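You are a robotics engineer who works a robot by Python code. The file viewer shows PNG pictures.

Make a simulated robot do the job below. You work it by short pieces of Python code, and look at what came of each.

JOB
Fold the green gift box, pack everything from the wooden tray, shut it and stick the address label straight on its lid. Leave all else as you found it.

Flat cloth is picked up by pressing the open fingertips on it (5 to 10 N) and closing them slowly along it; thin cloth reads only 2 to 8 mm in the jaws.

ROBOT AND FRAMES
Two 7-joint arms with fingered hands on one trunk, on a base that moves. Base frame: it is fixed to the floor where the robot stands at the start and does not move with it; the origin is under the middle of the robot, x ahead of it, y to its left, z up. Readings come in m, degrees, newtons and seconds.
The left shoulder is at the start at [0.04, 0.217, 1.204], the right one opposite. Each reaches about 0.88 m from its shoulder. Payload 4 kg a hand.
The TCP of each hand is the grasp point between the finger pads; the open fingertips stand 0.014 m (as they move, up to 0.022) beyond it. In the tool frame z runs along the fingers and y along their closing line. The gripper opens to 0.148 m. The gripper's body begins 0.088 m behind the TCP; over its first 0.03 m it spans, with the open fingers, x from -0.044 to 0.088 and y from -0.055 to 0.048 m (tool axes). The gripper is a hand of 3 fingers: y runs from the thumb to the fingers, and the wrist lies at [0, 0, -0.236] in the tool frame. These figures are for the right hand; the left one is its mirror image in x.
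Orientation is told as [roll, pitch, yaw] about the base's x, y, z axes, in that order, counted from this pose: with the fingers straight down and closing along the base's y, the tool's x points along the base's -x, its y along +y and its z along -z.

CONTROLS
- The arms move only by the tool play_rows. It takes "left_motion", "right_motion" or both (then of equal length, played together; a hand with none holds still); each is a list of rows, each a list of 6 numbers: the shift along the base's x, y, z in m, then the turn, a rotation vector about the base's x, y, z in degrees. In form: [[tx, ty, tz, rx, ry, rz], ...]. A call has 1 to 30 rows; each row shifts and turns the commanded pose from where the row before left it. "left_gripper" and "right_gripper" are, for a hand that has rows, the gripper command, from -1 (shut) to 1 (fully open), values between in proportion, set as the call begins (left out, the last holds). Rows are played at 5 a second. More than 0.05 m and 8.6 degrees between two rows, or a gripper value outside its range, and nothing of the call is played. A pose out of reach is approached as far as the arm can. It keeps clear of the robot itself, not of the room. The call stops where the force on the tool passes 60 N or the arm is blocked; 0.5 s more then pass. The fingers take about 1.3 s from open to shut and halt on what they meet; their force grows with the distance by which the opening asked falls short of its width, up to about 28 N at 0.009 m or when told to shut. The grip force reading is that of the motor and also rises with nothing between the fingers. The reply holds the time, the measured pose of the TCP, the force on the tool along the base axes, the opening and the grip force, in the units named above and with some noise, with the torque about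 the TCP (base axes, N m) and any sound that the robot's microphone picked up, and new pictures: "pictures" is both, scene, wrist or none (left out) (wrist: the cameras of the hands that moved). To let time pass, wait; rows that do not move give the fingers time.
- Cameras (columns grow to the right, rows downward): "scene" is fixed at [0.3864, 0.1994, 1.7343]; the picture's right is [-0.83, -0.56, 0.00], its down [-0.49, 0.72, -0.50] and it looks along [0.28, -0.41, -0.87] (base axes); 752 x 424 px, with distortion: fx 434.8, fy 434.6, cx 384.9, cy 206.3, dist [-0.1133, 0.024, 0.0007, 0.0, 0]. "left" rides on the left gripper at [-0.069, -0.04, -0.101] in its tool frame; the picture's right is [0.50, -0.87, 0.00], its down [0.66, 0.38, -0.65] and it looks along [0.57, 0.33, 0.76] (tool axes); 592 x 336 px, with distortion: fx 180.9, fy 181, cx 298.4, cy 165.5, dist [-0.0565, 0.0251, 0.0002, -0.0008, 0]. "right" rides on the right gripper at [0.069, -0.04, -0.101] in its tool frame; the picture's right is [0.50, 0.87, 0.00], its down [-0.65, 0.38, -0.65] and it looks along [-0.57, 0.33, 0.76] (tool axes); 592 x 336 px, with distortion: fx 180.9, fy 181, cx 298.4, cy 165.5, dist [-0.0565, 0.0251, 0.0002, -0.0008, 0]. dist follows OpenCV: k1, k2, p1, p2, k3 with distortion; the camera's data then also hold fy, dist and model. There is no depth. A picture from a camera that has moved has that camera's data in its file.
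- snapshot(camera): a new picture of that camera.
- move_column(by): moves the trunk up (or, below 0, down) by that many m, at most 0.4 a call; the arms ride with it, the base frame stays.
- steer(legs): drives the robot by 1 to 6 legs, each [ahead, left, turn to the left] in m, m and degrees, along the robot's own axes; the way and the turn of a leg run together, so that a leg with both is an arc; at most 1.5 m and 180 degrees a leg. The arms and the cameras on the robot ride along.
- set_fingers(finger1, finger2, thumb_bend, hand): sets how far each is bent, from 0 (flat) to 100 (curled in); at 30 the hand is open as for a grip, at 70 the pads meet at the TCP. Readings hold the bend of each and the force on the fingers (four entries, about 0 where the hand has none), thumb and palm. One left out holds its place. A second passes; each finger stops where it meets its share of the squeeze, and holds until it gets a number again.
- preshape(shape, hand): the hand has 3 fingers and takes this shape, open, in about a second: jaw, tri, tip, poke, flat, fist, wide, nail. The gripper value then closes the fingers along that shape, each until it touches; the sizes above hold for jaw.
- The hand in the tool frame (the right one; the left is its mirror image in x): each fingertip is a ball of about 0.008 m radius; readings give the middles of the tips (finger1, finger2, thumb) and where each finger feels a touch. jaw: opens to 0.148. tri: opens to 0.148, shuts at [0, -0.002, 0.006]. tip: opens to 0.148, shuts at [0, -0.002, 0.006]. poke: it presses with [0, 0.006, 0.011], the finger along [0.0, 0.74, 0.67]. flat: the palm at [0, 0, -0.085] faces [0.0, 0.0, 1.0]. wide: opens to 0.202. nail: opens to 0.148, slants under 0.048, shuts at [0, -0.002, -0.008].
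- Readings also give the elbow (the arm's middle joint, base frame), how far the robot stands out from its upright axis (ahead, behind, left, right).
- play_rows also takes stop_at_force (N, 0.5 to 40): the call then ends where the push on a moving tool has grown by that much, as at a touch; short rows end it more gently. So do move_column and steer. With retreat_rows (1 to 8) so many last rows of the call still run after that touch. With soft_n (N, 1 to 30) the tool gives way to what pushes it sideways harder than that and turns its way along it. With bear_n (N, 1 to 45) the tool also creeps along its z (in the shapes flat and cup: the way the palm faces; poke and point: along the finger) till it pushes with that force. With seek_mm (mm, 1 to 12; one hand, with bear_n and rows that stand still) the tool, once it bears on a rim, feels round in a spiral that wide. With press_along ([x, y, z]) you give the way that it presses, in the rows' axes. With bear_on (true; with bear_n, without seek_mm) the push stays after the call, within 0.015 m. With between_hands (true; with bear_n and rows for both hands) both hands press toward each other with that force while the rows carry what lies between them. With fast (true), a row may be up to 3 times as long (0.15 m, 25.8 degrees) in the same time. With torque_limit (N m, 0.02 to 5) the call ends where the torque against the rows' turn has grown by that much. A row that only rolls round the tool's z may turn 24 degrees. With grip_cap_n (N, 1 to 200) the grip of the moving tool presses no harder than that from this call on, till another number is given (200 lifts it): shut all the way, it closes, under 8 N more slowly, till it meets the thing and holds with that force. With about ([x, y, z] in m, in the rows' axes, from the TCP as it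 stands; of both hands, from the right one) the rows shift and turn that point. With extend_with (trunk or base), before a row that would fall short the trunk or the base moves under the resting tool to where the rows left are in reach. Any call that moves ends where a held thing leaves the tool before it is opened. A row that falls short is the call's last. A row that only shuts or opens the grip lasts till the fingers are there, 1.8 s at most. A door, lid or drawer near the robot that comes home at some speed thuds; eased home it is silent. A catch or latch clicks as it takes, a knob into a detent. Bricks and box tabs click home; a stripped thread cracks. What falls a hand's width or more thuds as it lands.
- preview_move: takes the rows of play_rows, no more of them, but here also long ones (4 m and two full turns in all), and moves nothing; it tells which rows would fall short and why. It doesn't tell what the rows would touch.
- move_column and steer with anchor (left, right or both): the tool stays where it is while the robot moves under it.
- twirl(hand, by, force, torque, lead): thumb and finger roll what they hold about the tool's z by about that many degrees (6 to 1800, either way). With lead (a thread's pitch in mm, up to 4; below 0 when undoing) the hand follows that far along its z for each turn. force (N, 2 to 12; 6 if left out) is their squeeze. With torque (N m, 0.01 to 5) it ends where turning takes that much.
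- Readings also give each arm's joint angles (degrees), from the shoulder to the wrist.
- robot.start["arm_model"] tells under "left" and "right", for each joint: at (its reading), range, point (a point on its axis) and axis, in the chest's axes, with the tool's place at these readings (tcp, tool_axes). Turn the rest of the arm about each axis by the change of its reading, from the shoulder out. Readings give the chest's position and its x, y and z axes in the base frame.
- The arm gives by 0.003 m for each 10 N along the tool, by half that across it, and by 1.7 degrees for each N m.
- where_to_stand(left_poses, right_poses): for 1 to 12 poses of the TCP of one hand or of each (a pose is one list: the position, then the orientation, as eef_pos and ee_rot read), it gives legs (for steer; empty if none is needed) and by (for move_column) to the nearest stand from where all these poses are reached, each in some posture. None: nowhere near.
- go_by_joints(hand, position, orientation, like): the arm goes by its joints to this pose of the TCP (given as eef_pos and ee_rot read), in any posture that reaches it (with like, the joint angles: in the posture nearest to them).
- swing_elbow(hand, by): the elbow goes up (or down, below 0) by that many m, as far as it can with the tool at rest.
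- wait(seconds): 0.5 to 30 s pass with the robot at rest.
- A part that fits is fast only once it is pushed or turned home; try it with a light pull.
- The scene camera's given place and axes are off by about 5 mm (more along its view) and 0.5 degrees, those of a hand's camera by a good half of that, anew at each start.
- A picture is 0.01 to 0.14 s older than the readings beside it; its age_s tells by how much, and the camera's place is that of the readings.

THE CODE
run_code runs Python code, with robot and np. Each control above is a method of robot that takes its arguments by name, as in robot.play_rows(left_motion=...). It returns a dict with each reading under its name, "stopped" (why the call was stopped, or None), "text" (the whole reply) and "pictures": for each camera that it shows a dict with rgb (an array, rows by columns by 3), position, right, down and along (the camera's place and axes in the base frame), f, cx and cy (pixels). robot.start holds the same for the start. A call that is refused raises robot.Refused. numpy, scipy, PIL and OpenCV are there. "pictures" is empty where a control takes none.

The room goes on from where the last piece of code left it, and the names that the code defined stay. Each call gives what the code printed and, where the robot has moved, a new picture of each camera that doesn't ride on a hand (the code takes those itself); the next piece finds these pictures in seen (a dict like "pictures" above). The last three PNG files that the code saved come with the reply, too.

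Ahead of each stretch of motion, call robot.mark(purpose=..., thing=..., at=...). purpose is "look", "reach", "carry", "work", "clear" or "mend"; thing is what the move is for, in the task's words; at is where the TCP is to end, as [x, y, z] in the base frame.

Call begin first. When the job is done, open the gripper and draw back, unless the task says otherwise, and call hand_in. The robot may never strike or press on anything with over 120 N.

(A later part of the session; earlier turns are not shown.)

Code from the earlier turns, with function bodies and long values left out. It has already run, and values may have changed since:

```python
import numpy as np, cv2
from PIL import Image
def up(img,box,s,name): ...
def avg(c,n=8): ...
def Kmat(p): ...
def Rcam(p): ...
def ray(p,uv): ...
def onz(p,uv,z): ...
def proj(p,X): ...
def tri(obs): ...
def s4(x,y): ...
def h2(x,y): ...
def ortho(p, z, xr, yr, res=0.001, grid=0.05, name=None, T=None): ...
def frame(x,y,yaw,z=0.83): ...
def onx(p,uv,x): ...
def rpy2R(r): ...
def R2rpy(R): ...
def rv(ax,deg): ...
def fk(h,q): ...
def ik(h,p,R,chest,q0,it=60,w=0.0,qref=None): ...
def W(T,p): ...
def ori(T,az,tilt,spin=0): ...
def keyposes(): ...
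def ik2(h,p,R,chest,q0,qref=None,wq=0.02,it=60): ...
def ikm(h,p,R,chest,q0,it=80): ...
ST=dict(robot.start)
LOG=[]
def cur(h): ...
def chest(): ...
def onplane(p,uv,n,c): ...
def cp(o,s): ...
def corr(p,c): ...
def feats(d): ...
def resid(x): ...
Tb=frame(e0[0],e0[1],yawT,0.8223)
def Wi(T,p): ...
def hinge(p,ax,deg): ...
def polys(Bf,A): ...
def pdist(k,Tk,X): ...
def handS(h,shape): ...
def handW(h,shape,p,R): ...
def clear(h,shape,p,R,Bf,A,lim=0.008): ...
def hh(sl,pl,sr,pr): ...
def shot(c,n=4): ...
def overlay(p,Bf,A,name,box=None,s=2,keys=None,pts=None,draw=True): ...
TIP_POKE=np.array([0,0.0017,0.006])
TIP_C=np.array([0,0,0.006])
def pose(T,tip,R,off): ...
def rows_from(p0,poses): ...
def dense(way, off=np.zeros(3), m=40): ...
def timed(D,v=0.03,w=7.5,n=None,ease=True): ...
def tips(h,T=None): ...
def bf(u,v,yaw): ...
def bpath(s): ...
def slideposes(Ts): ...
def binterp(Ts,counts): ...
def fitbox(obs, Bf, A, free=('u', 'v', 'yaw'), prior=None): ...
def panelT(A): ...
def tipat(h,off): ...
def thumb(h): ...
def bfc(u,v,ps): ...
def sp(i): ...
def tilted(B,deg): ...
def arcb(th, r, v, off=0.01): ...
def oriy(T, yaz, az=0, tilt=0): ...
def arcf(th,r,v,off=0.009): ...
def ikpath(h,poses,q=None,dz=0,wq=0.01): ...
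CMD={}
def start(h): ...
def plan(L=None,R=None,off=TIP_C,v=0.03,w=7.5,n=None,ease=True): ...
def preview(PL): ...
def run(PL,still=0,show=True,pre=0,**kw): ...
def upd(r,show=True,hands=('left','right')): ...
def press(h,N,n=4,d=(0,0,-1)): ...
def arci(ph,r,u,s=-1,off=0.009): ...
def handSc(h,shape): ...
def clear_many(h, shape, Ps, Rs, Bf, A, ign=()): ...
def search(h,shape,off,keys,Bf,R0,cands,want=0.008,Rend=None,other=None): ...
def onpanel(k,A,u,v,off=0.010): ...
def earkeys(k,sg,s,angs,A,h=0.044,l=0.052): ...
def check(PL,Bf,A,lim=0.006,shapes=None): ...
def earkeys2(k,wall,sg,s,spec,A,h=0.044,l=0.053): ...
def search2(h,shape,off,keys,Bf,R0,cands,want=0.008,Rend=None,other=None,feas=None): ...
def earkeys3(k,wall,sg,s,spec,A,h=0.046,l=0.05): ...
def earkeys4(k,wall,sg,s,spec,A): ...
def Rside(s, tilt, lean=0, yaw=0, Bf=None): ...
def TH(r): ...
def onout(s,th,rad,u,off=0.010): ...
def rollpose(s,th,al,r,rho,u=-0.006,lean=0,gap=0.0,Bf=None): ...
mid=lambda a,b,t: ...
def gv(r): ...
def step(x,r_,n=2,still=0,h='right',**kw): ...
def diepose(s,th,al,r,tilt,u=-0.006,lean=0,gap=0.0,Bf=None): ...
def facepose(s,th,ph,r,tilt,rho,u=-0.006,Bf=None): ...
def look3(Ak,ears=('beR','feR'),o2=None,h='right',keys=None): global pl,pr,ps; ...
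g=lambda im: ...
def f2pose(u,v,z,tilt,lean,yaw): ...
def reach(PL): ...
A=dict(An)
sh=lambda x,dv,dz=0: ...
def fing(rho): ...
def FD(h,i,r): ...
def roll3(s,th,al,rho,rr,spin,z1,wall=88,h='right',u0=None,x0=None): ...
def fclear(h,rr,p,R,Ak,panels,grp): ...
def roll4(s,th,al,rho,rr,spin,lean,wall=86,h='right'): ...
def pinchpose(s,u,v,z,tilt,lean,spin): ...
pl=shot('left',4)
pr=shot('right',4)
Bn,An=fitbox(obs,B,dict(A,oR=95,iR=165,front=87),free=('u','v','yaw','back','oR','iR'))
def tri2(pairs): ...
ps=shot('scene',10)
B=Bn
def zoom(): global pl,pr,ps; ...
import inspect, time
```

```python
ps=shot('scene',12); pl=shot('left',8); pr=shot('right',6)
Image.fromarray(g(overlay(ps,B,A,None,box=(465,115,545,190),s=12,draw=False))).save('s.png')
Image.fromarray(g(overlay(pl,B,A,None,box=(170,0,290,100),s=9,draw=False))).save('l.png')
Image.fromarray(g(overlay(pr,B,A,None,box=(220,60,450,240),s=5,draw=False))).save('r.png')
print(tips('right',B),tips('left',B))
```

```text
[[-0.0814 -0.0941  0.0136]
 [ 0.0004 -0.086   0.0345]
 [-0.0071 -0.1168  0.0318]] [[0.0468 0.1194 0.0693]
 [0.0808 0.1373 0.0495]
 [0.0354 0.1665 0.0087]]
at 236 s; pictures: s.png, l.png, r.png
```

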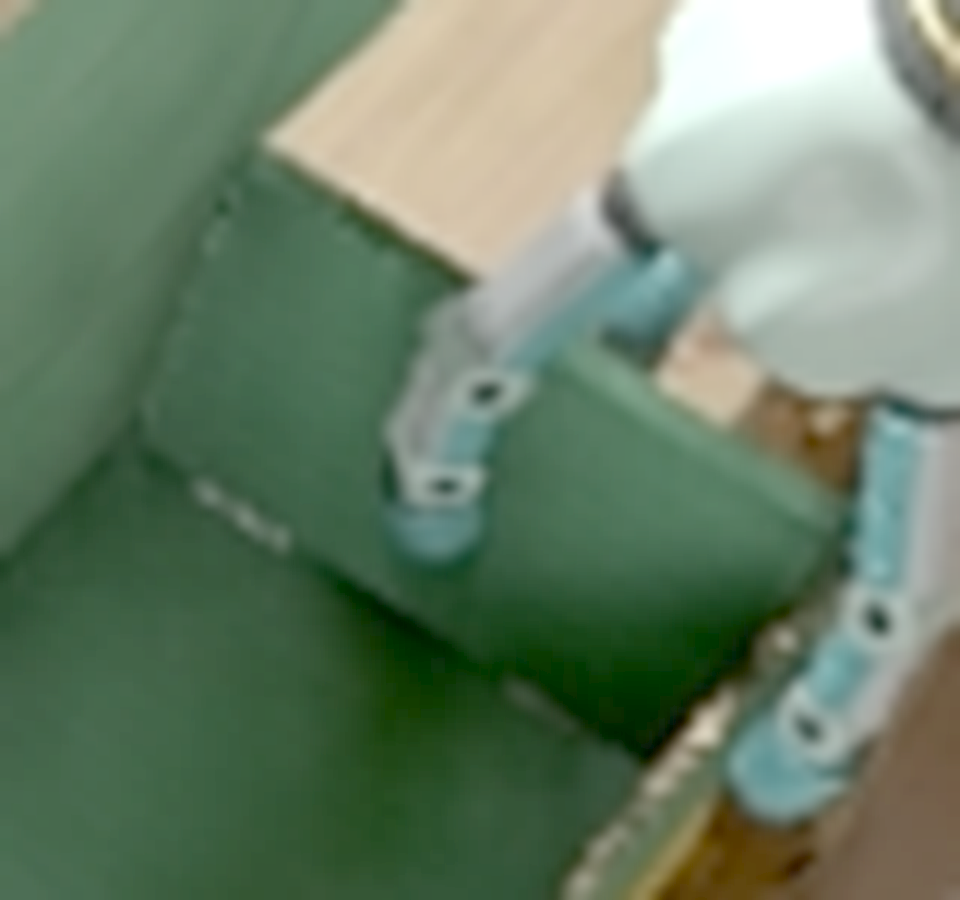

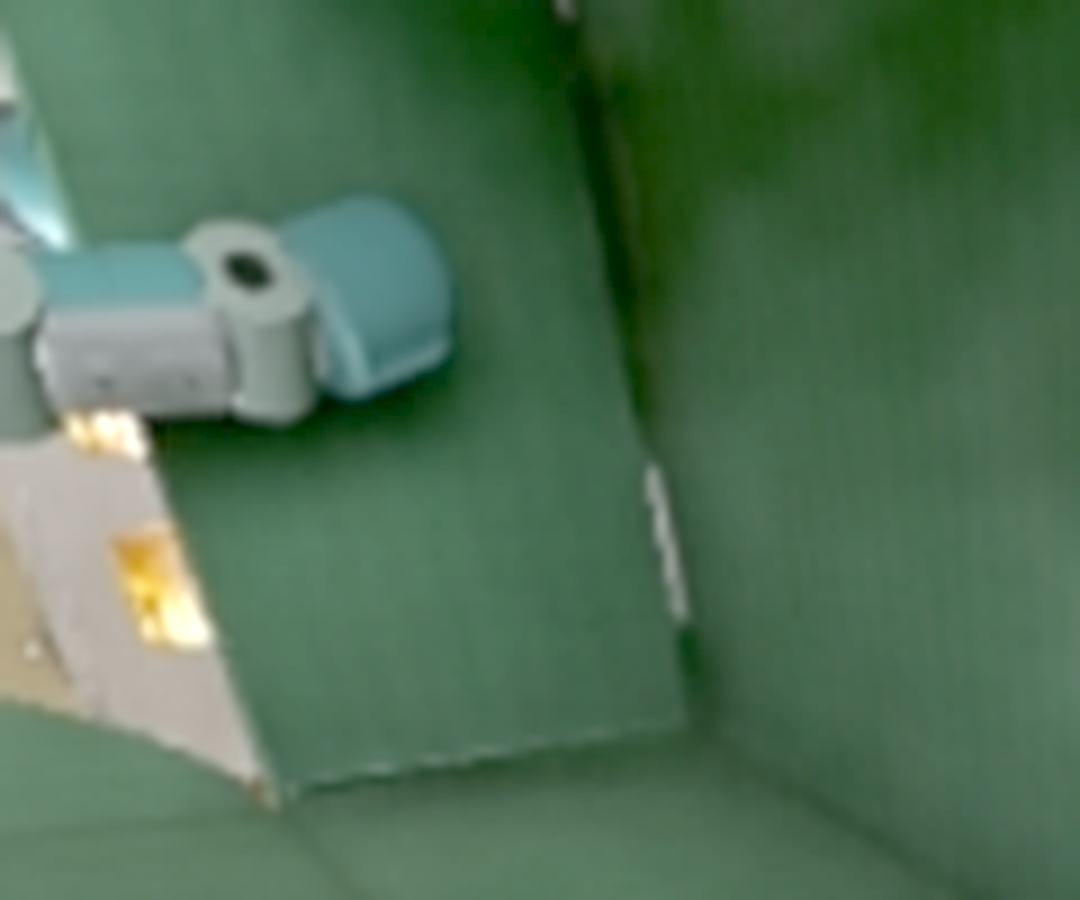

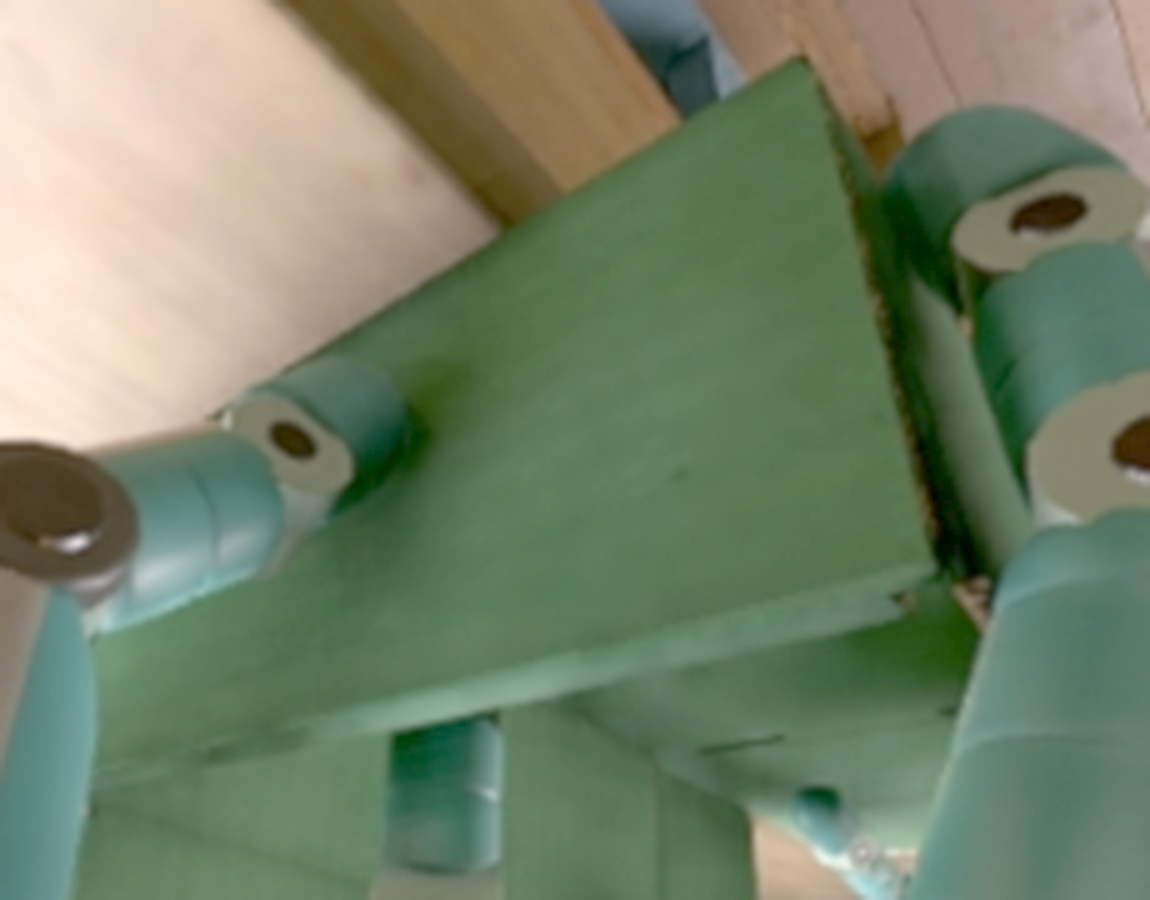

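```python
r5=cp((220,60),5); l9=cp((170,0),9); s12=cp((465,115),12)
obs=[(pr,r5(803,57),'oR',(-0.075,-0.1107)),(pr,r5(935,572),'oR',(-0.075,-0.1848)),(pr,r5(500,230),'oR',(-0.075,-0.1107),(0.075,-0.1107)),
     (pl,h2(660,158),'base',(0.02,0.1055),(0.06,0.1055)),(pl,h2(657,225),'base',(0.02,0.1055),(0.06,0.1055)),(pl,h2(657,267),'base',(0.073,0.1087)),
     (pl,l9(683,718),'iR',(0.068,-0.2618)),(pl,l9(290,797),'iR',(0.071,-0.1917)),(ps,s12(145,435),'iR',(0.068,-0.2618)),(ps,s12(640,755),'iR',(0.068,-0.2618),(-0.068,-0.2618)),(ps,s12(268,148),'oR',(0.075,-0.1848))]
B2,A2=fitbox(obs,B,A,free=('u','v','yaw','oR','iR'))
print(Wi(Tb,B[:3,3]))
Bo=B; B=B2; print(tips('right',B),tips('left',B))
print('tab edge',onpanel('iR',A2,0,-0.2618,0),'H2',onpanel('iR',A2,0,-0.1917,0))
Rr=cur('right'); shr=[0.077,0.025,0.008]
res=[]
for shape,off in [('poke',TIP_POKE),(0.008,TIP_C)]:
  for az in range(80,135,8):
    for t in range(30,68,5):
      for sp_ in range(-180,180,15):
        R=ori(B,az,t,sp_); S,N=handS('left',shape); X=S[:,:3]@R.T; Xb=X@B[:3,:3]
        low=(Xb[:,2]-S[:,3]).min(); it=[i for i,n in enumerate(N) if n.endswith('tip') and (shape!='poke' or n=='thtip')]; j=min(it,key=lambda i:Xb[i,1]+0.3*Xb[i,2])
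        zc=Xb[j,2]-low+0.003
        if zc>0.022: continue
        m=[]
        for vv,Ak in [(-0.072,A2),(-0.0955,dict(A2,oR=91,iR=179))]:
            p=W(B,[-0.007,vv,zc])-X[j]
            cl=[x for x in clear('left',shape,p,R,B,Ak,0.02) if x[1] not in('base','table') and not (x[1]=='iR' and (x[2].endswith('tip') or x[2].endswith('3')))]
            m.append(min([x[0] for x in cl]+[20])); m.append(hh(shape,(p,R),shr,Rr)[0])
        res.append((min(m),shape,az,t,sp_,round(zc,3),N[j],m))
res.sort(key=lambda x:-x[0])
for x in res[:14]: print(x)
print([x for x in res if x[1]=='poke'][:5]); print([x for x in res if x[1]!='poke' and abs(x[4])<50][:6])
```

```text
{'u': (0.029, 0.0006), 'v': (0.1063, 0.0005), 'yaw': (-0.2, 0.3), 'oR': (89.9, 0.9), 'iR': (161.0, 1.7)} res [-2.2 -0.1 -2.6 -1.2  3.9 -1.1 -2.7  2.9 -3.2 -0.8 -1.7 -0.9 -4.4 -1.9
 -0.1  0.2 -3.8  1.7]
[0.02940149 0.10406221 0.        ]
[[-8.200e-02 -9.540e-02  1.360e-02]
 [-1.000e-04 -8.820e-02  3.450e-02]
 [-7.900e-03 -1.189e-01  3.180e-02]] [[0.0485 0.1167 0.0693]
 [0.0828 0.1342 0.0495]
 [0.0377 0.1639 0.0087]]
tab edge [ 0.         -0.08195097  0.00764199] H2 [ 0.         -0.10485128  0.07389594]
(2, 'poke', 96, 45, -135, np.float64(0.018), 'thtip', [10, 16, 2, 4])
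(2, 'poke', 96, 50, -150, np.float64(0.019), 'thtip', [13, 14, 2, 3])
(2, 'poke', 96, 60, -45, np.float64(0.013), 'thtip', [3, 18, 2, 6])
(2, 0.008, 96, 50, -150, np.float64(0.022), 'thtip', [10, 15, 2, 2])
(2, 0.008, 96, 50, -30, np.float64(0.022), 'f1tip', [9, 15, 2, 2])
(2, 0.008, 96, 50, 90, np.float64(0.022), 'f2tip', [10, 15, 2, 2])
(2, 0.008, 104, 40, -150, np.float64(0.02), 'thtip', [13, 15, 2, 2])
(2, 0.008, 104, 40, -30, np.float64(0.02), 'f1tip', [17, 15, 2, 2])
(2, 0.008, 104, 40, 90, np.float64(0.02), 'f2tip', [17, 15, 2, 2])
(2, 0.008, 104, 45, -150, np.float64(0.021), 'thtip', [15, 15, 2, 2])
(2, 0.008, 104, 45, -30, np.float64(0.021), 'f1tip', [15, 15, 2, 2])
(2, 0.008, 104, 45, 90, np.float64(0.021), 'f2tip', [15, 15, 2, 2])
(2, 0.008, 104, 50, -150, np.float64(0.022), 'thtip', [13, 15, 2, 2])
(2, 0.008, 104, 50, -135, np.float64(0.021), 'thtip', [18, 15, 2, 2])
[(2, 'poke', 96, 45, -135, np.float64(0.018), 'thtip', [10, 16, 2, 4]), (2, 'poke', 96, 50, -150, np.float64(0.019), 'thtip', [13, 14, 2, 3]), (2, 'poke', 96, 60, -45, np.float64(0.013), 'thtip', [3, 18, 2, 6]), (1, 'poke', 96, 50, -165, np.float64(0.012), 'thtip', [1, 14, 1, 1]), (1, 'poke', 96, 55, -165, np.float64(0.018), 'thtip', [2, 14, 2, 1])]
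[(2, 0.008, 96, 50, -30, np.float64(0.022), 'f1tip', [9, 15, 2, 2]), (2, 0.008, 104, 40, -30, np.float64(0.02), 'f1tip', [17, 15, 2, 2]), (2, 0.008, 104, 45, -30, np.float64(0.021), 'f1tip', [15, 15, 2, 2]), (2, 0.008, 104, 50, -30, np.float64(0.022), 'f1tip', [13, 15, 2, 2]), (2, 0.008, 104, 50, -15, np.float64(0.021), 'f1tip', [2, 15, 2, 2]), (2, 0.008, 104, 55, -45, np.float64(0.022), 'f1tip', [5, 15, 2, 2])]
at 236 s; pictures: none, as the robot has not moved
```

```python
last=None
for r in LOG:
    k=(r.get('left_shape'),r.get('right_shape'))
    if k!=last: print(r.get('time_s'),k,r.get('left_finger_gap'),r.get('right_finger_gap'),r.get('left_bend'),r.get('right_bend')); last=k
for r in LOG[-12:]:
    print(r['time_s'],r['left_bend'],r['left_finger forces'],r['right_bend'],r['right_finger forces'],r['right_finger_gap'],r['right_grasp_force'])
print(LOG[-1]['text'])
```

```text
3.3 ('jaw', 'jaw') 0.1479 0.1479 [30.0, 30.0, 30.0] [30.0, 30.0, 30.0]
4.9 ('jaw', 'poke') 0.1479 0.0 [30.0, 30.0, 30.0] [79.0, 78.0, 92.0]
None (None, None) None None None None
28.5 ('jaw', 'poke') 0.0001 0.0 [71.0, 71.0, 70.0] [78.0, 78.0, 90.0]
35.0 ('poke', 'poke') 0.0001 0.0 [78.0, 78.0, 93.0] [78.0, 78.0, 90.0]
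153.4 ('poke', 'jaw') 0.0001 0.1466 [78.0, 77.0, 88.0] [31.0, 31.0, 30.0]
191.8 ('fingers', 'jaw') 0.0425 0.0427 [73.0, 62.0, 34.0] [59.0, 58.0, 58.0]
216.6 ('fingers', 'fingers') 0.0572 0.0903 [57.0, 64.0, 46.0] [26.0, 55.0, 58.0]
216.6 [57.0, 64.0, 46.0] [0.0, 1.5, 0.1, 0.0, 11.8, 0.0] [26.0, 55.0, 58.0] [0.0, 0.1, 0.0, 0.0, 0.8, 0.0] 0.0903 0.2
219.1 [57.0, 64.0, 46.0] [0.0, 1.5, 0.1, 0.0, 11.9, 0.1] [20.0, 55.0, 58.0] [0.0, 0.0, 0.0, 0.1, 1.3, 0.0] 0.0958 1.1
220.3 [57.0, 64.0, 46.0] [0.1, 1.5, 0.0, 0.0, 11.8, 0.0] [36.0, 55.0, 58.0] [0.9, 0.1, 0.0, 0.0, 1.6, 0.0] 0.0733 1.0
222.2 [57.0, 64.0, 46.0] [0.1, 1.4, 0.0, 0.0, 11.9, 0.0] [32.0, 55.0, 58.0] [0.0, 0.8, 0.1, 0.0, 0.5, 0.0] 0.0825 0.9
224.1 [57.0, 64.0, 46.0] [0.0, 1.4, 0.0, 0.1, 11.9, 0.1] [33.0, 56.0, 58.0] [0.0, 2.1, 0.1, 0.0, 2.1, 0.0] 0.0809 2.4
227.2 [57.0, 64.0, 46.0] [0.0, 1.3, 0.1, 0.0, 12.0, 0.0] [33.0, 57.0, 58.0] [0.0, 1.6, 0.0, 0.0, 0.2, 0.0] 0.0808 1.0
228.3 [57.0, 64.0, 46.0] [0.1, 1.3, 0.0, 0.0, 11.9, 0.1] [33.0, 56.0, 58.0] [0.0, 1.8, 0.1, 0.0, 0.5, 0.0] 0.0804 0.5
229.9 [57.0, 64.0, 43.0] [0.0, 1.1, 0.0, 0.1, 16.1, 0.0] [33.0, 60.0, 63.0] [0.1, 2.1, 0.0, 0.0, 0.9, 0.0] 0.0767 2.0
231.0 [57.0, 65.0, 43.0] [0.0, 1.3, 0.0, 0.1, 16.0, 0.0] [33.0, 61.0, 62.0] [2.3, 2.2, 0.0, 0.0, 7.5, 0.0] 0.073 6.0
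232.7 [57.0, 65.0, 42.0] [0.0, 0.7, 0.0, 0.0, 7.6, 0.0] [33.0, 59.0, 63.0] [0.1, 2.2, 0.0, 0.1, 0.0, 0.0] 0.0748 1.4
234.2 [57.0, 66.0, 44.0] [0.1, 0.1, 0.1, 0.0, 4.2, 0.0] [32.0, 61.0, 67.0] [1.9, 12.6, 0.0, 0.0, 13.6, 0.0] 0.0685 14.2
235.7 [57.0, 66.0, 43.0] [0.1, 0.2, 0.0, 0.0, 2.6, 0.0] [33.0, 60.0, 69.0] [3.1, 12.2, 0.1, 0.1, 13.9, 0.1] 0.0659 14.6
time_s: 235.7
left_eef_pos: [0.5954, -0.2679, 0.8741]
left_ee_rot: [52.2, -23.4, -168.8]
left_wrist_force: [0.4, -1.2, 2.8]
left_mean force: [0.38, -0.24, 2.6]
left_ft_torque: [0.01, 0.02, 0.03]
left_finger_gap: 0.0632
left_grasp_force: 1.1
left_shape: fingers
left_bend: [57.0, 66.0, 43.0]
left_finger forces: [0.1, 0.2, 0.0, 0.0, 2.6, 0.0]
left_fingertips: [[-0.0278, 0.0157, 0.006], [0.0149, 0.0094, 0.003], [0.0, -0.0566, 0.001]]
left_touch: [-, -, [0.004, -0.0612, 0.0091]]
left_joint angles: [27.3, 40.2, -33.0, 74.7, 129.9, -89.8, -32.5]
left_elbow: [0.3443, -0.0047, 1.0594]
right_eef_pos: [0.4905, -0.507, 0.8622]
right_ee_rot: [3.4, -18.3, 10.6]
right_wrist_force: [-0.2, -1.2, 1.8]
right_mean force: [-0.78, -1.63, 2.42]
right_ft_torque: [0.12, -0.08, -0.02]
right_finger_gap: 0.0659
right_grasp_force: 14.6
right_shape: fingers
right_bend: [33.0, 60.0, 69.0]
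right_finger forces: [3.1, 12.2, 0.1, 0.1, 13.9, 0.1]
right_fingertips: [[0.0667, 0.0367, 0.0062], [-0.0161, 0.0191, 0.0106], [0.0004, -0.0077, 0.0063]]
right_touch: [[0.0615, 0.0342, 0.0078], [-0.0136, 0.0136, 0.0116], [-0.0011, -0.0042, 0.0059]]
right_joint angles: [7.2, 0.5, -29.1, 120.3, 55.1, -137.1, -24.2]
right_elbow: [0.1962, -0.6381, 0.9456]
trunk travel left (down, up): [-0.475, 0.031]
robot x, y, heading: [0.1067, -0.424, -5.8]
stands out: [0.532, 0.276, 0.519, 0.28]
chest position: [0.1111, -0.4218, 1.305]
chest axes: [[0.9947, -0.1029, -0.0029], [0.1029, 0.9947, -0.001], [0.003, 0.0007, 1.0]]
at 236 s; pictures: none, as the robot has not moved
```

```python
A=dict(A2,oR=92,iR=159); Rr=cur('right')
res=[]
for az in range(84,125,4):
  for t in range(36,66,3):
    for sp_ in range(-75,76,5):
        R=ori(B,az,t,sp_)
        for u in (-0.018,-0.012,-0.006):
            m=[]
            for vv,Ak,rf in [(-0.072,A,0.025),(-0.0955,dict(A,oR=91,iR=179),0.016)]:
                p,_=pose(B,[u,vv,0.013],R,TIP_POKE)
                X,r_,N=handW('left','poke',p,R); T=panelT(Ak); mk=np.array([n not in('thtip','th3') for n in N])
                d=min(min((pdist(k,B@T[k],X)-r_).min() for k in ('front','back','lid','wL','tuck')),min((pdist(k,B@T[k],X[mk])-r_[mk]).min() for k in ('iR','base')))
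                m+= [round(d*1000),hh('poke',(p,R),[0.077,rf,0.008],Rr)[0]]
            res.append((min(m),az,t,sp_,u,m))
res.sort(key=lambda x:-x[0])
for x in res[:12]: print(x)
```

```text
(5, 88, 60, -50, -0.018, [5, 23, 5, 9])
(5, 92, 60, -50, -0.018, [5, 23, 5, 9])
(4, 88, 57, -45, -0.018, [4, 24, 4, 11])
(4, 88, 57, -40, -0.018, [4, 26, 4, 15])
(4, 88, 60, -55, -0.018, [4, 20, 4, 5])
(4, 88, 60, -45, -0.018, [4, 26, 4, 12])
(4, 92, 57, -40, -0.018, [4, 26, 4, 15])
(4, 92, 57, -40, -0.012, [4, 22, 4, 9])
(4, 92, 57, -40, -0.006, [4, 18, 4, 4])
(4, 92, 60, -55, -0.018, [4, 20, 4, 6])
(4, 92, 60, -50, -0.012, [5, 19, 5, 4])
(4, 92, 60, -45, -0.012, [4, 22, 4, 7])
at 236 s; pictures: none, as the robot has not moved
```

```python
Rp=ori(B,92,56,-40)
P_pre=pose(B,[-0.013,-0.055,0.020],Rp,TIP_POKE); P0=pose(B,[-0.013,-0.070,0.014],Rp,TIP_POKE); P1=pose(B,[-0.013,-0.0955,0.013],Rp,TIP_POKE)
for x in (P_pre,P0,P1): print(clear('left','poke',*x,B,A,0.012), clear('left',0.008,*x,B,A,0.012))
p,R=cur('left'); shl=[0.032,0.017,0.057]
w1=(p-R[:,2]*0.03+B[:3,2]*0.002,R); w2=(p-R[:,2]*0.062+B[:3,0]*-0.004,R); w3=(p-R[:,2]*0.066+B[:3,0]*-0.04,R)
for x in (cur('left'),w1,w2,w3): print(Wi(B,x[0]).round(3),clear('left',shl,*x,B,A,0.012))
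w4=pose(B,[-0.008,0.10,0.06],mid(R,Rp,0.7),TIP_POKE)
PL=plan(L=[w1,w2,w3],v=0.025); print(len(PL['left'])); reach(PL)
CMD['left']=w3; PL2=plan(L=[w4,P_pre],v=0.04); CMD.pop('left')
for i,x in enumerate(PL2['left']): print(i,Wi(B,x[0]).round(3),clear('left','poke',*x,B,A,0.008),clear('left',shl,*x,B,A,0.008))
reach({'left':PL['left']+PL2['left']+[P0,P1]})
```

```text
[(11, 'base', 'th3'), (11, 'wL', 'wrist'), (12, 'base', 'th2')] [(6, 'base', 'thtip'), (7, 'base', 'th3'), (8, 'table', 'thtip'), (10, 'base', 'f2tip'), (11, 'base', 'th2'), (11, 'wL', 'wrist')]
[(1, 'iR', 'thtip'), (5, 'base', 'th3'), (6, 'base', 'th2'), (6, 'base', 'thtip'), (6, 'iR', 'th3'), (7, 'front', 'cam'), (7, 'table', 'th3')] [(-1, 'iR', 'f1tip'), (0, 'base', 'thtip'), (1, 'base', 'th3'), (2, 'iR', 'f2tip'), (2, 'table', 'thtip'), (3, 'iR', 'thtip'), (4, 'base', 'f2tip'), (4, 'iR', 'f13'), (5, 'base', 'th2'), (6, 'base', 'f23'), (7, 'front', 'cam'), (7, 'iR', 'f23'), (9, 'iR', 'th3'), (11, 'base', 'f1tip')]
[(-7, 'iR', 'th3'), (-4, 'iR', 'f13'), (-1, 'iR', 'f12'), (1, 'iR', 'th2'), (2, 'feR', 'thtip'), (3, 'sR', 'f12'), (4, 'base', 'th3'), (5, 'base', 'th2'), (5, 'base', 'thtip'), (5, 'iR', 'thtip'), (6, 'front', 'cam'), (6, 'oR', 'thtip'), (6, 'table', 'th3'), (7, 'feR', 'f13'), (8, 'feR', 'f12'), (8, 'feR', 'th3'), (8, 'iR', 'f1tip'), (9, 'iR', 'f23'), (9, 'oR', 'f12'), (9, 'oR', 'f13'), (9, 'sR', 'f13'), (11, 'oR', 'th3')] [(-9, 'iR', 'f13'), (-9, 'iR', 'th3'), (-8, 'iR', 'f23'), (-5, 'iR', 'f12'), (-1, 'base', 'thtip'), (-1, 'feR', 'f1tip'), (0, 'base', 'th3'), (1, 'iR', 'f22'), (1, 'table', 'thtip'), (2, 'feR', 'f13'), (2, 'oR', 'f1tip'), (3, 'base', 'f2tip'), (3, 'iR', 'th2'), (4, 'base', 'th2'), (4, 'feR', 'f2tip'), (4, 'iR', 'thtip'), (5, 'base', 'f23'), (5, 'iR', 'f2tip'), (5, 'oR', 'f13'),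 (6, 'feR', 'thtip'), (6, 'front', 'cam'), (7, 'iR', 'f1tip'), (7, 'oR', 'f2tip'), (8, 'beR', 'f2tip'), (8, 'feR', 'f23'), (10, 'base', 'f1tip'), (10, 'oR', 'thtip'), (11, 'beR', 'f23'), (12, 'feR', 'f12'), (12, 'feR', 'th3')]
[0.065 0.137 0.05 ] [(-2, 'oL', 'thtip'), (0, 'table', 'thtip'), (1, 'oL', 'th3'), (4, 'beL', 'f2tip'), (6, 'beL', 'f23'), (10, 'beL', 'th2'), (10, 'beL', 'th3'), (10, 'sL', 'th3')]
[0.065 0.162 0.069] [(9, 'beL', 'f2tip')]
[0.061 0.188 0.085] []
[0.025 0.192 0.087] []
6
0 [0.015 0.175 0.082] [] []
1 [0.    0.143 0.073] [] []
2 [-0.009  0.108  0.063] [] []
3 [-0.011  0.073  0.053] [] [(4, 'base', 'thtip'), (8, 'base', 'th3')]
4 [-0.013  0.038  0.044] [] [(-5, 'base', 'thtip'), (-1, 'base', 'th3')]
5 [-0.014  0.002  0.035] [] [(-9, 'base', 'th3'), (-5, 'base', 'thtip'), (1, 'base', 'th2')]
6 [-0.014 -0.033  0.026] [] [(-8, 'base', 'th3'), (-7, 'base', 'th2'), (4, 'base', 'thtip')]
7 [-0.014 -0.049  0.022] [] [(-10, 'base', 'th2'), (-5, 'base', 'th3'), (7, 'base', 'thtip')]
at 236 s; pictures: scene
```

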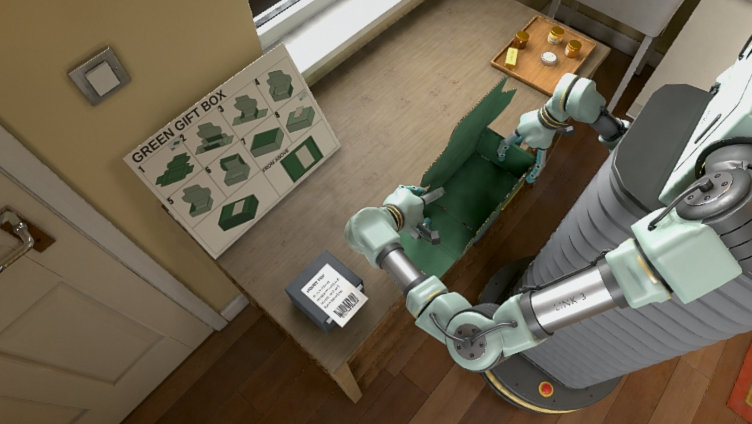

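```python
robot.mark(purpose='reach',thing='right inner wall of the green gift box',at=list(map(float,P0[0])))
PL=plan(L=[w1,w2],v=0.025); run(PL,show=False)
w5=pose(B,[-0.012,0.03,0.058],Rp,TIP_POKE); w4=pose(B,[-0.006,0.11,0.07],mid(R,Rp,0.7),TIP_POKE)
PL=plan(L=[w3,w4,w5],v=0.035); r=run(PL,left_gripper=-1)
print(r['left_shape'],r['left_bend'],r['left_fingertips'])
```

```text
t 239.2 stopped: None
  left tbl [0.0155 0.1423 0.0585] F [0.1, -0.2, 0.0] gap 0.0 ff [0.0, 0.0, 0.0, 0.0, 0.0, 0.1] q [ 17  42 -38 102 112 -70  -8]
  right tbl [ 0.0166 -0.0061  0.0384] F [-1.2, 0.0, 3.0] gap 0.0657 ff [3.2, 12.6, 0.0, 0.1, 13.6, 0.0] q [   7    0  -29  120   55 -137  -24]
  > right_touch: [[0.0616, 0.0362, 0.0065], [-0.014, 0.0151, 0.0116], [-0.0011, -0.0028, 0.0061]]
   err left [-0.3  0.4 -1.8] [-0.1 -0.  -0. ]
poke [78.0, 78.0, 90.0] [[-0.0172, 0.0094, -0.0326], [0.0165, 0.0102, -0.0315], [0.0, -0.0001, 0.0063]]
at 239 s; pictures: scene
```

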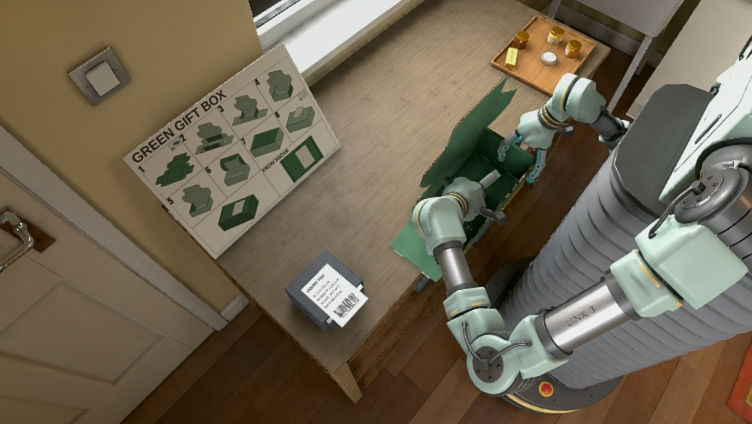

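```python
P0=pose(B,[-0.012,-0.066,0.0155],Rp,TIP_POKE)
PL=plan(L=[P_pre,P0],v=0.025); r=run(PL)
print(tips('left',B),tips('right',B))
look3(A)
```

```text
t 241.0 stopped: None
  left tbl [0.0143 0.0471 0.0194] F [-0.4, 0.1, 0.3] gap 0.0 ff [0.1, 0.0, 0.1, 0.1, 0.1, 0.0] q [ 18  29 -43  97  98 -67  -4]
  right tbl [ 0.0167 -0.0061  0.0384] F [-0.7, 0.1, 2.3] gap 0.0657 ff [3.2, 12.6, 0.1, 0.0, 13.4, 0.0] q [   7    0  -29  120   55 -137  -24]
  > right_touch: [[0.061, 0.0364, 0.0072], [-0.0139, 0.0146, 0.0107], [-0.0016, -0.0038, 0.0058]]
   err left [-1.2  1.1  1.6] [-0.1  0.1 -0.1]
[[-0.0221 -0.0426  0.0527]
 [ 0.0038 -0.0309  0.0346]
 [-0.0144 -0.0644  0.0158]] [[-0.0812 -0.095   0.0134]
 [-0.0009 -0.0877  0.0351]
 [-0.008  -0.1189  0.0318]]
crop (416, 93)
at 241 s; pictures: scene, s.png, r.png, l.png
```

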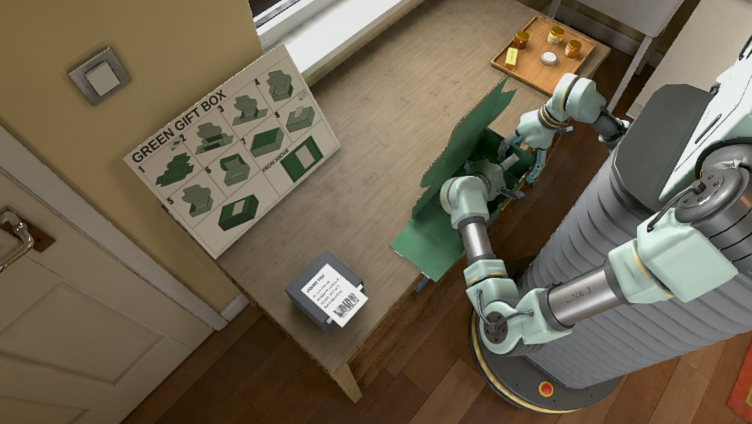

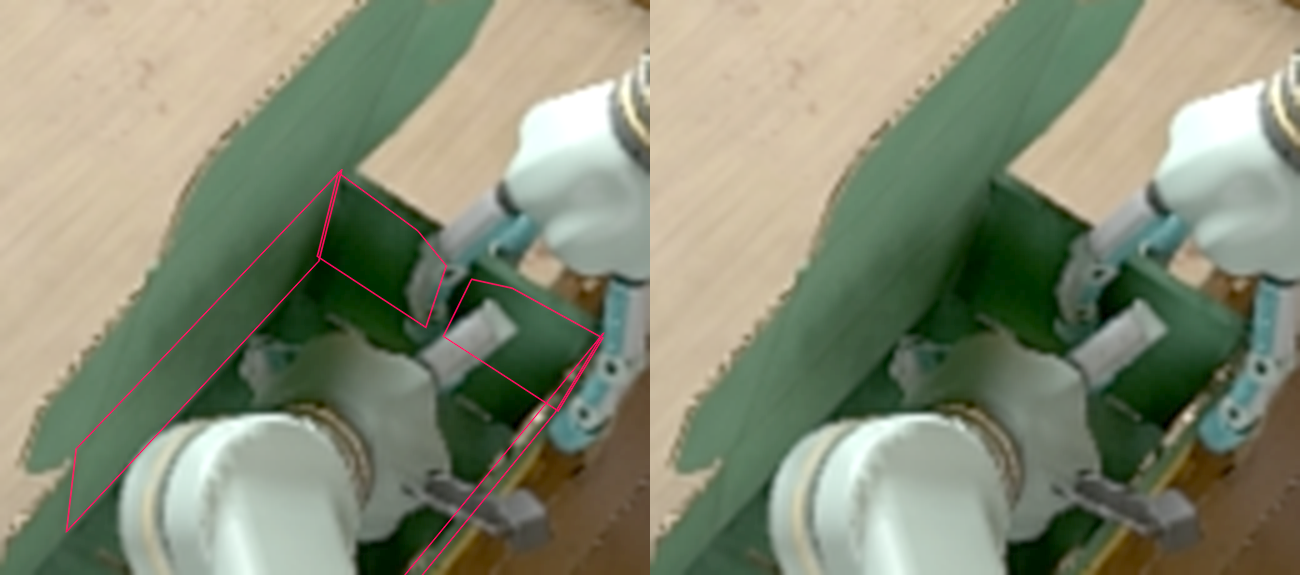

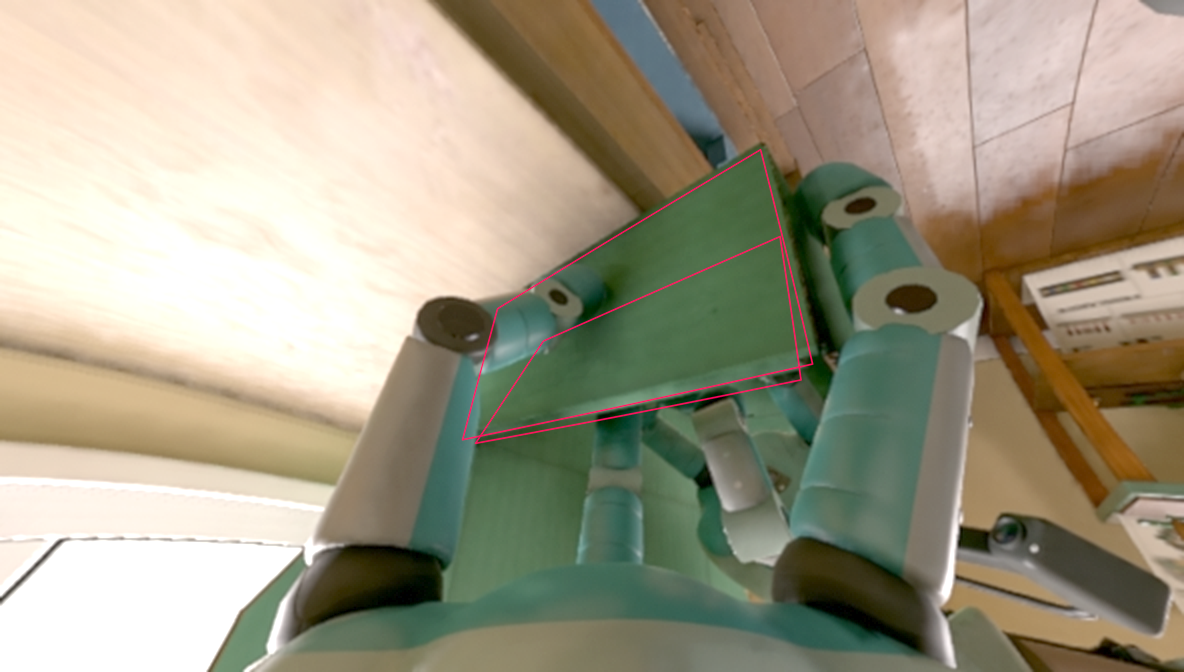

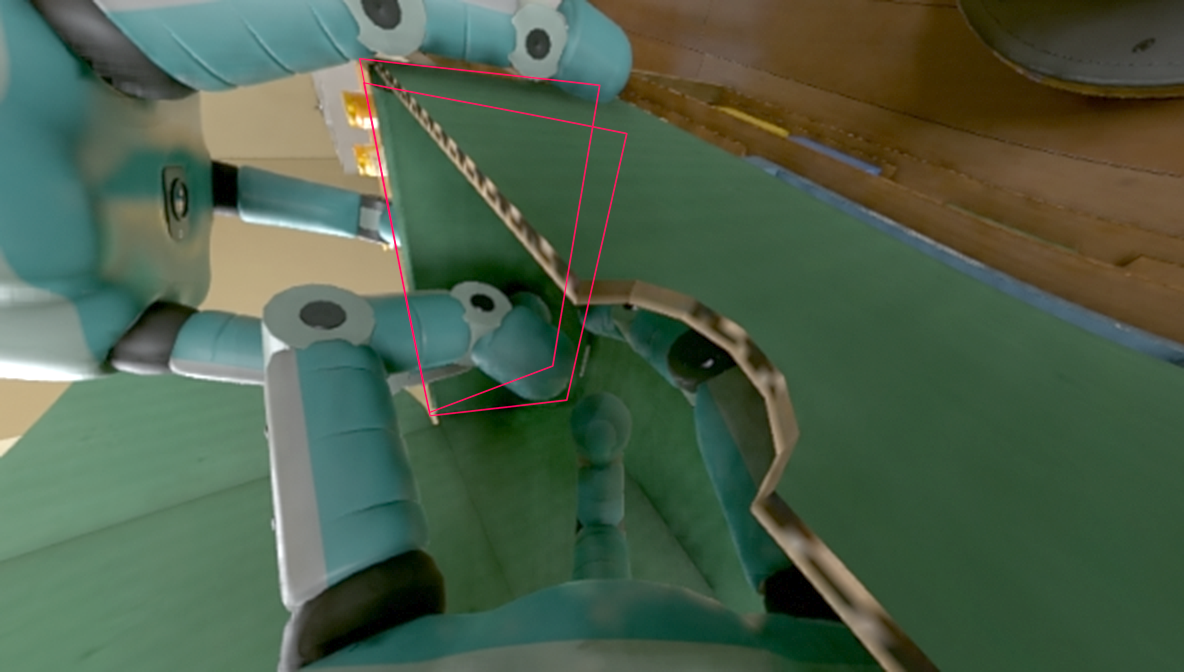

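```python
robot.mark(purpose='work',thing='right inner wall of the green gift box',at=list(map(float,P1[0])))
def rep(r):
    print('t',r['time_s'],r['stopped'],[l for l in r['text'].split('\n') if not l.startswith(('time_s','left_','right_','trunk','robot x','stands','chest','left joints allow','right joints allow')) and l.strip()])
    for h in ('left','right'): print(' ',h,'F',(B[:3,:3].T@np.array(r[h+'_wrist_force'])).round(1),'ff',r[h+'_finger forces'],r[h+'_bend'],tips(h,B).tolist())
d=-B[:3,1]+B[:3,2]*-0.05; d/=np.linalg.norm(d)
r=upd(robot.play_rows(left_motion=[[0]*6]*7,bear_n=12,press_along=d.tolist()),show=False); rep(r)
look3(A)
```

```text
t 242.6 None []
  left F [-0.6  9.6  2.5] ff [0.0, 0.0, 0.0, 0.0, 9.3, 0.0] [78.0, 78.0, 90.0] [[-0.0219, -0.0603, 0.0506], [0.0041, -0.0484, 0.0326], [-0.0131, -0.0814, 0.0151]]
  right F [-0.7 -7.4  3.8] ff [2.9, 10.3, 0.0, 0.1, 17.1, 0.0] [33.0, 60.0, 70.0] [[-0.0825, -0.0983, 0.0137], [-0.0014, -0.0921, 0.0346], [-0.0084, -0.1222, 0.0317]]
crop (416, 93)
at 243 s; pictures: scene, s.png, r.png, l.png
```

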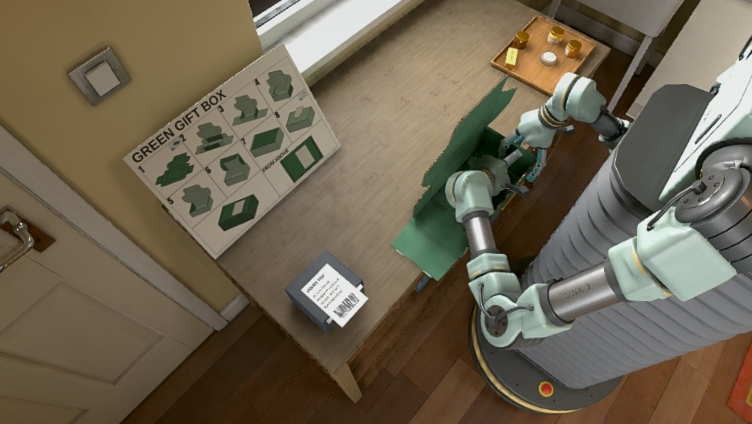

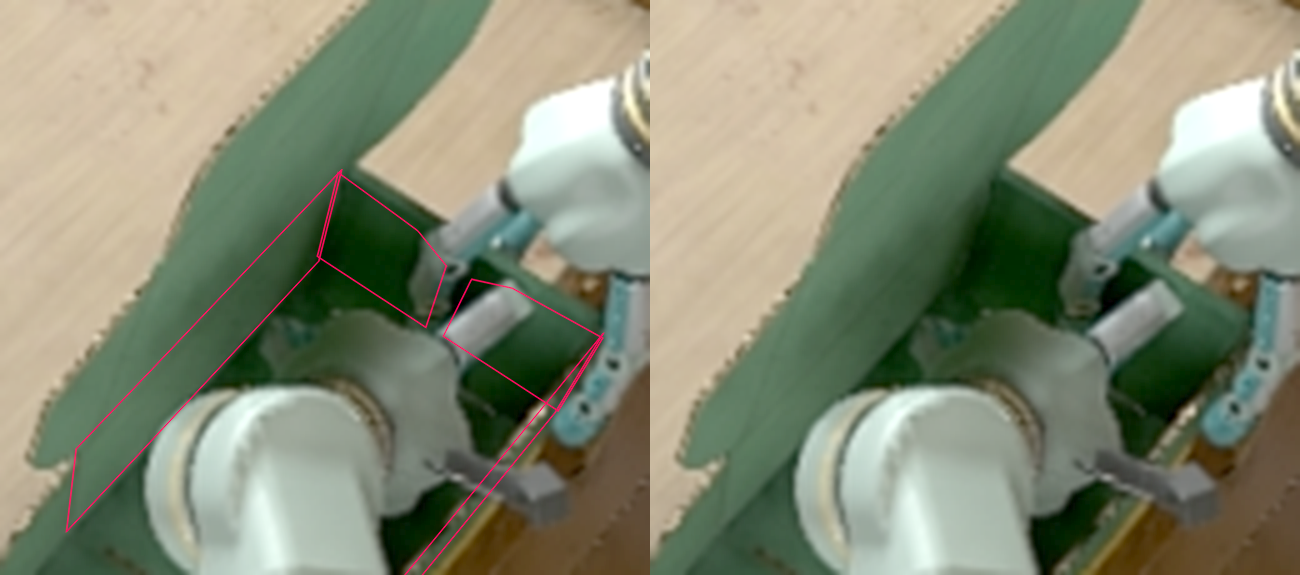

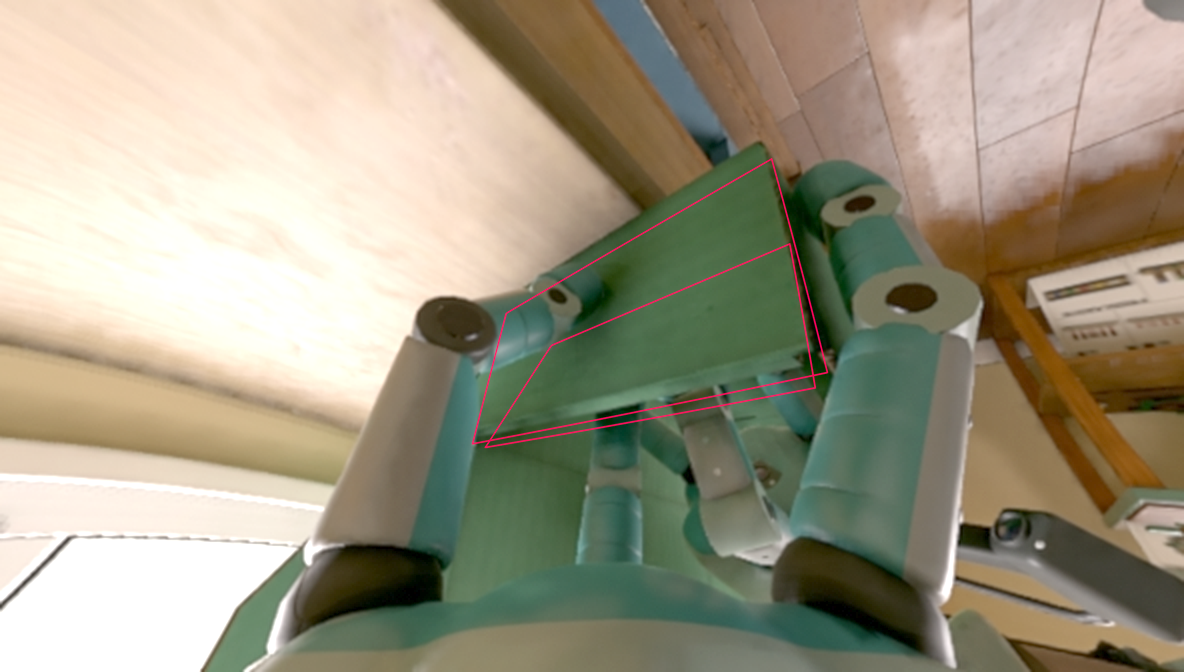

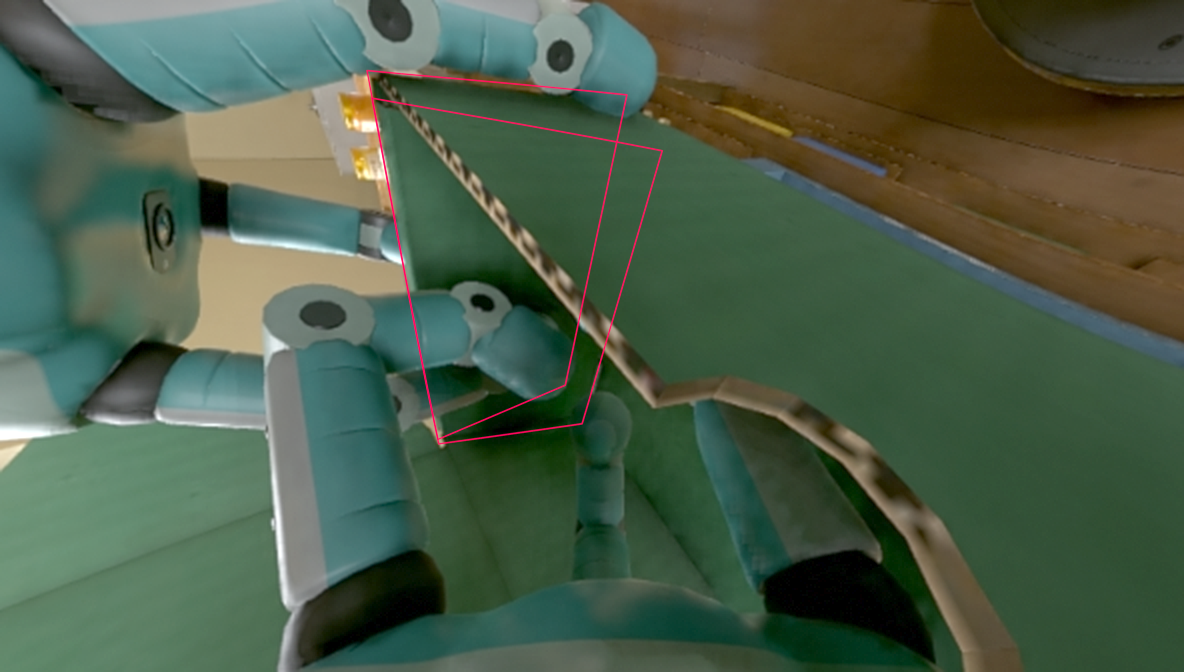

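```python
ps=shot('scene',12); pl=shot('left',10); pr=shot('right',10)
print(Wi(B,pl['position']).round(3),Wi(B,pr['position']).round(3))
Image.fromarray(g(overlay(ps,B,A,None,box=(465,115,545,190),s=12,draw=False))).save('s.png')
Image.fromarray(g(overlay(pl,B,A,None,box=(160,20,260,150),s=8,draw=False))).save('l.png')
Image.fromarray(g(overlay(pr,B,A,None,box=(340,130,440,215),s=11,draw=False))).save('r.png')
```

```text
[-0.094 -0.004  0.086] [-0.09  -0.187  0.111]
at 243 s; pictures: s.png, l.png, r.png
```

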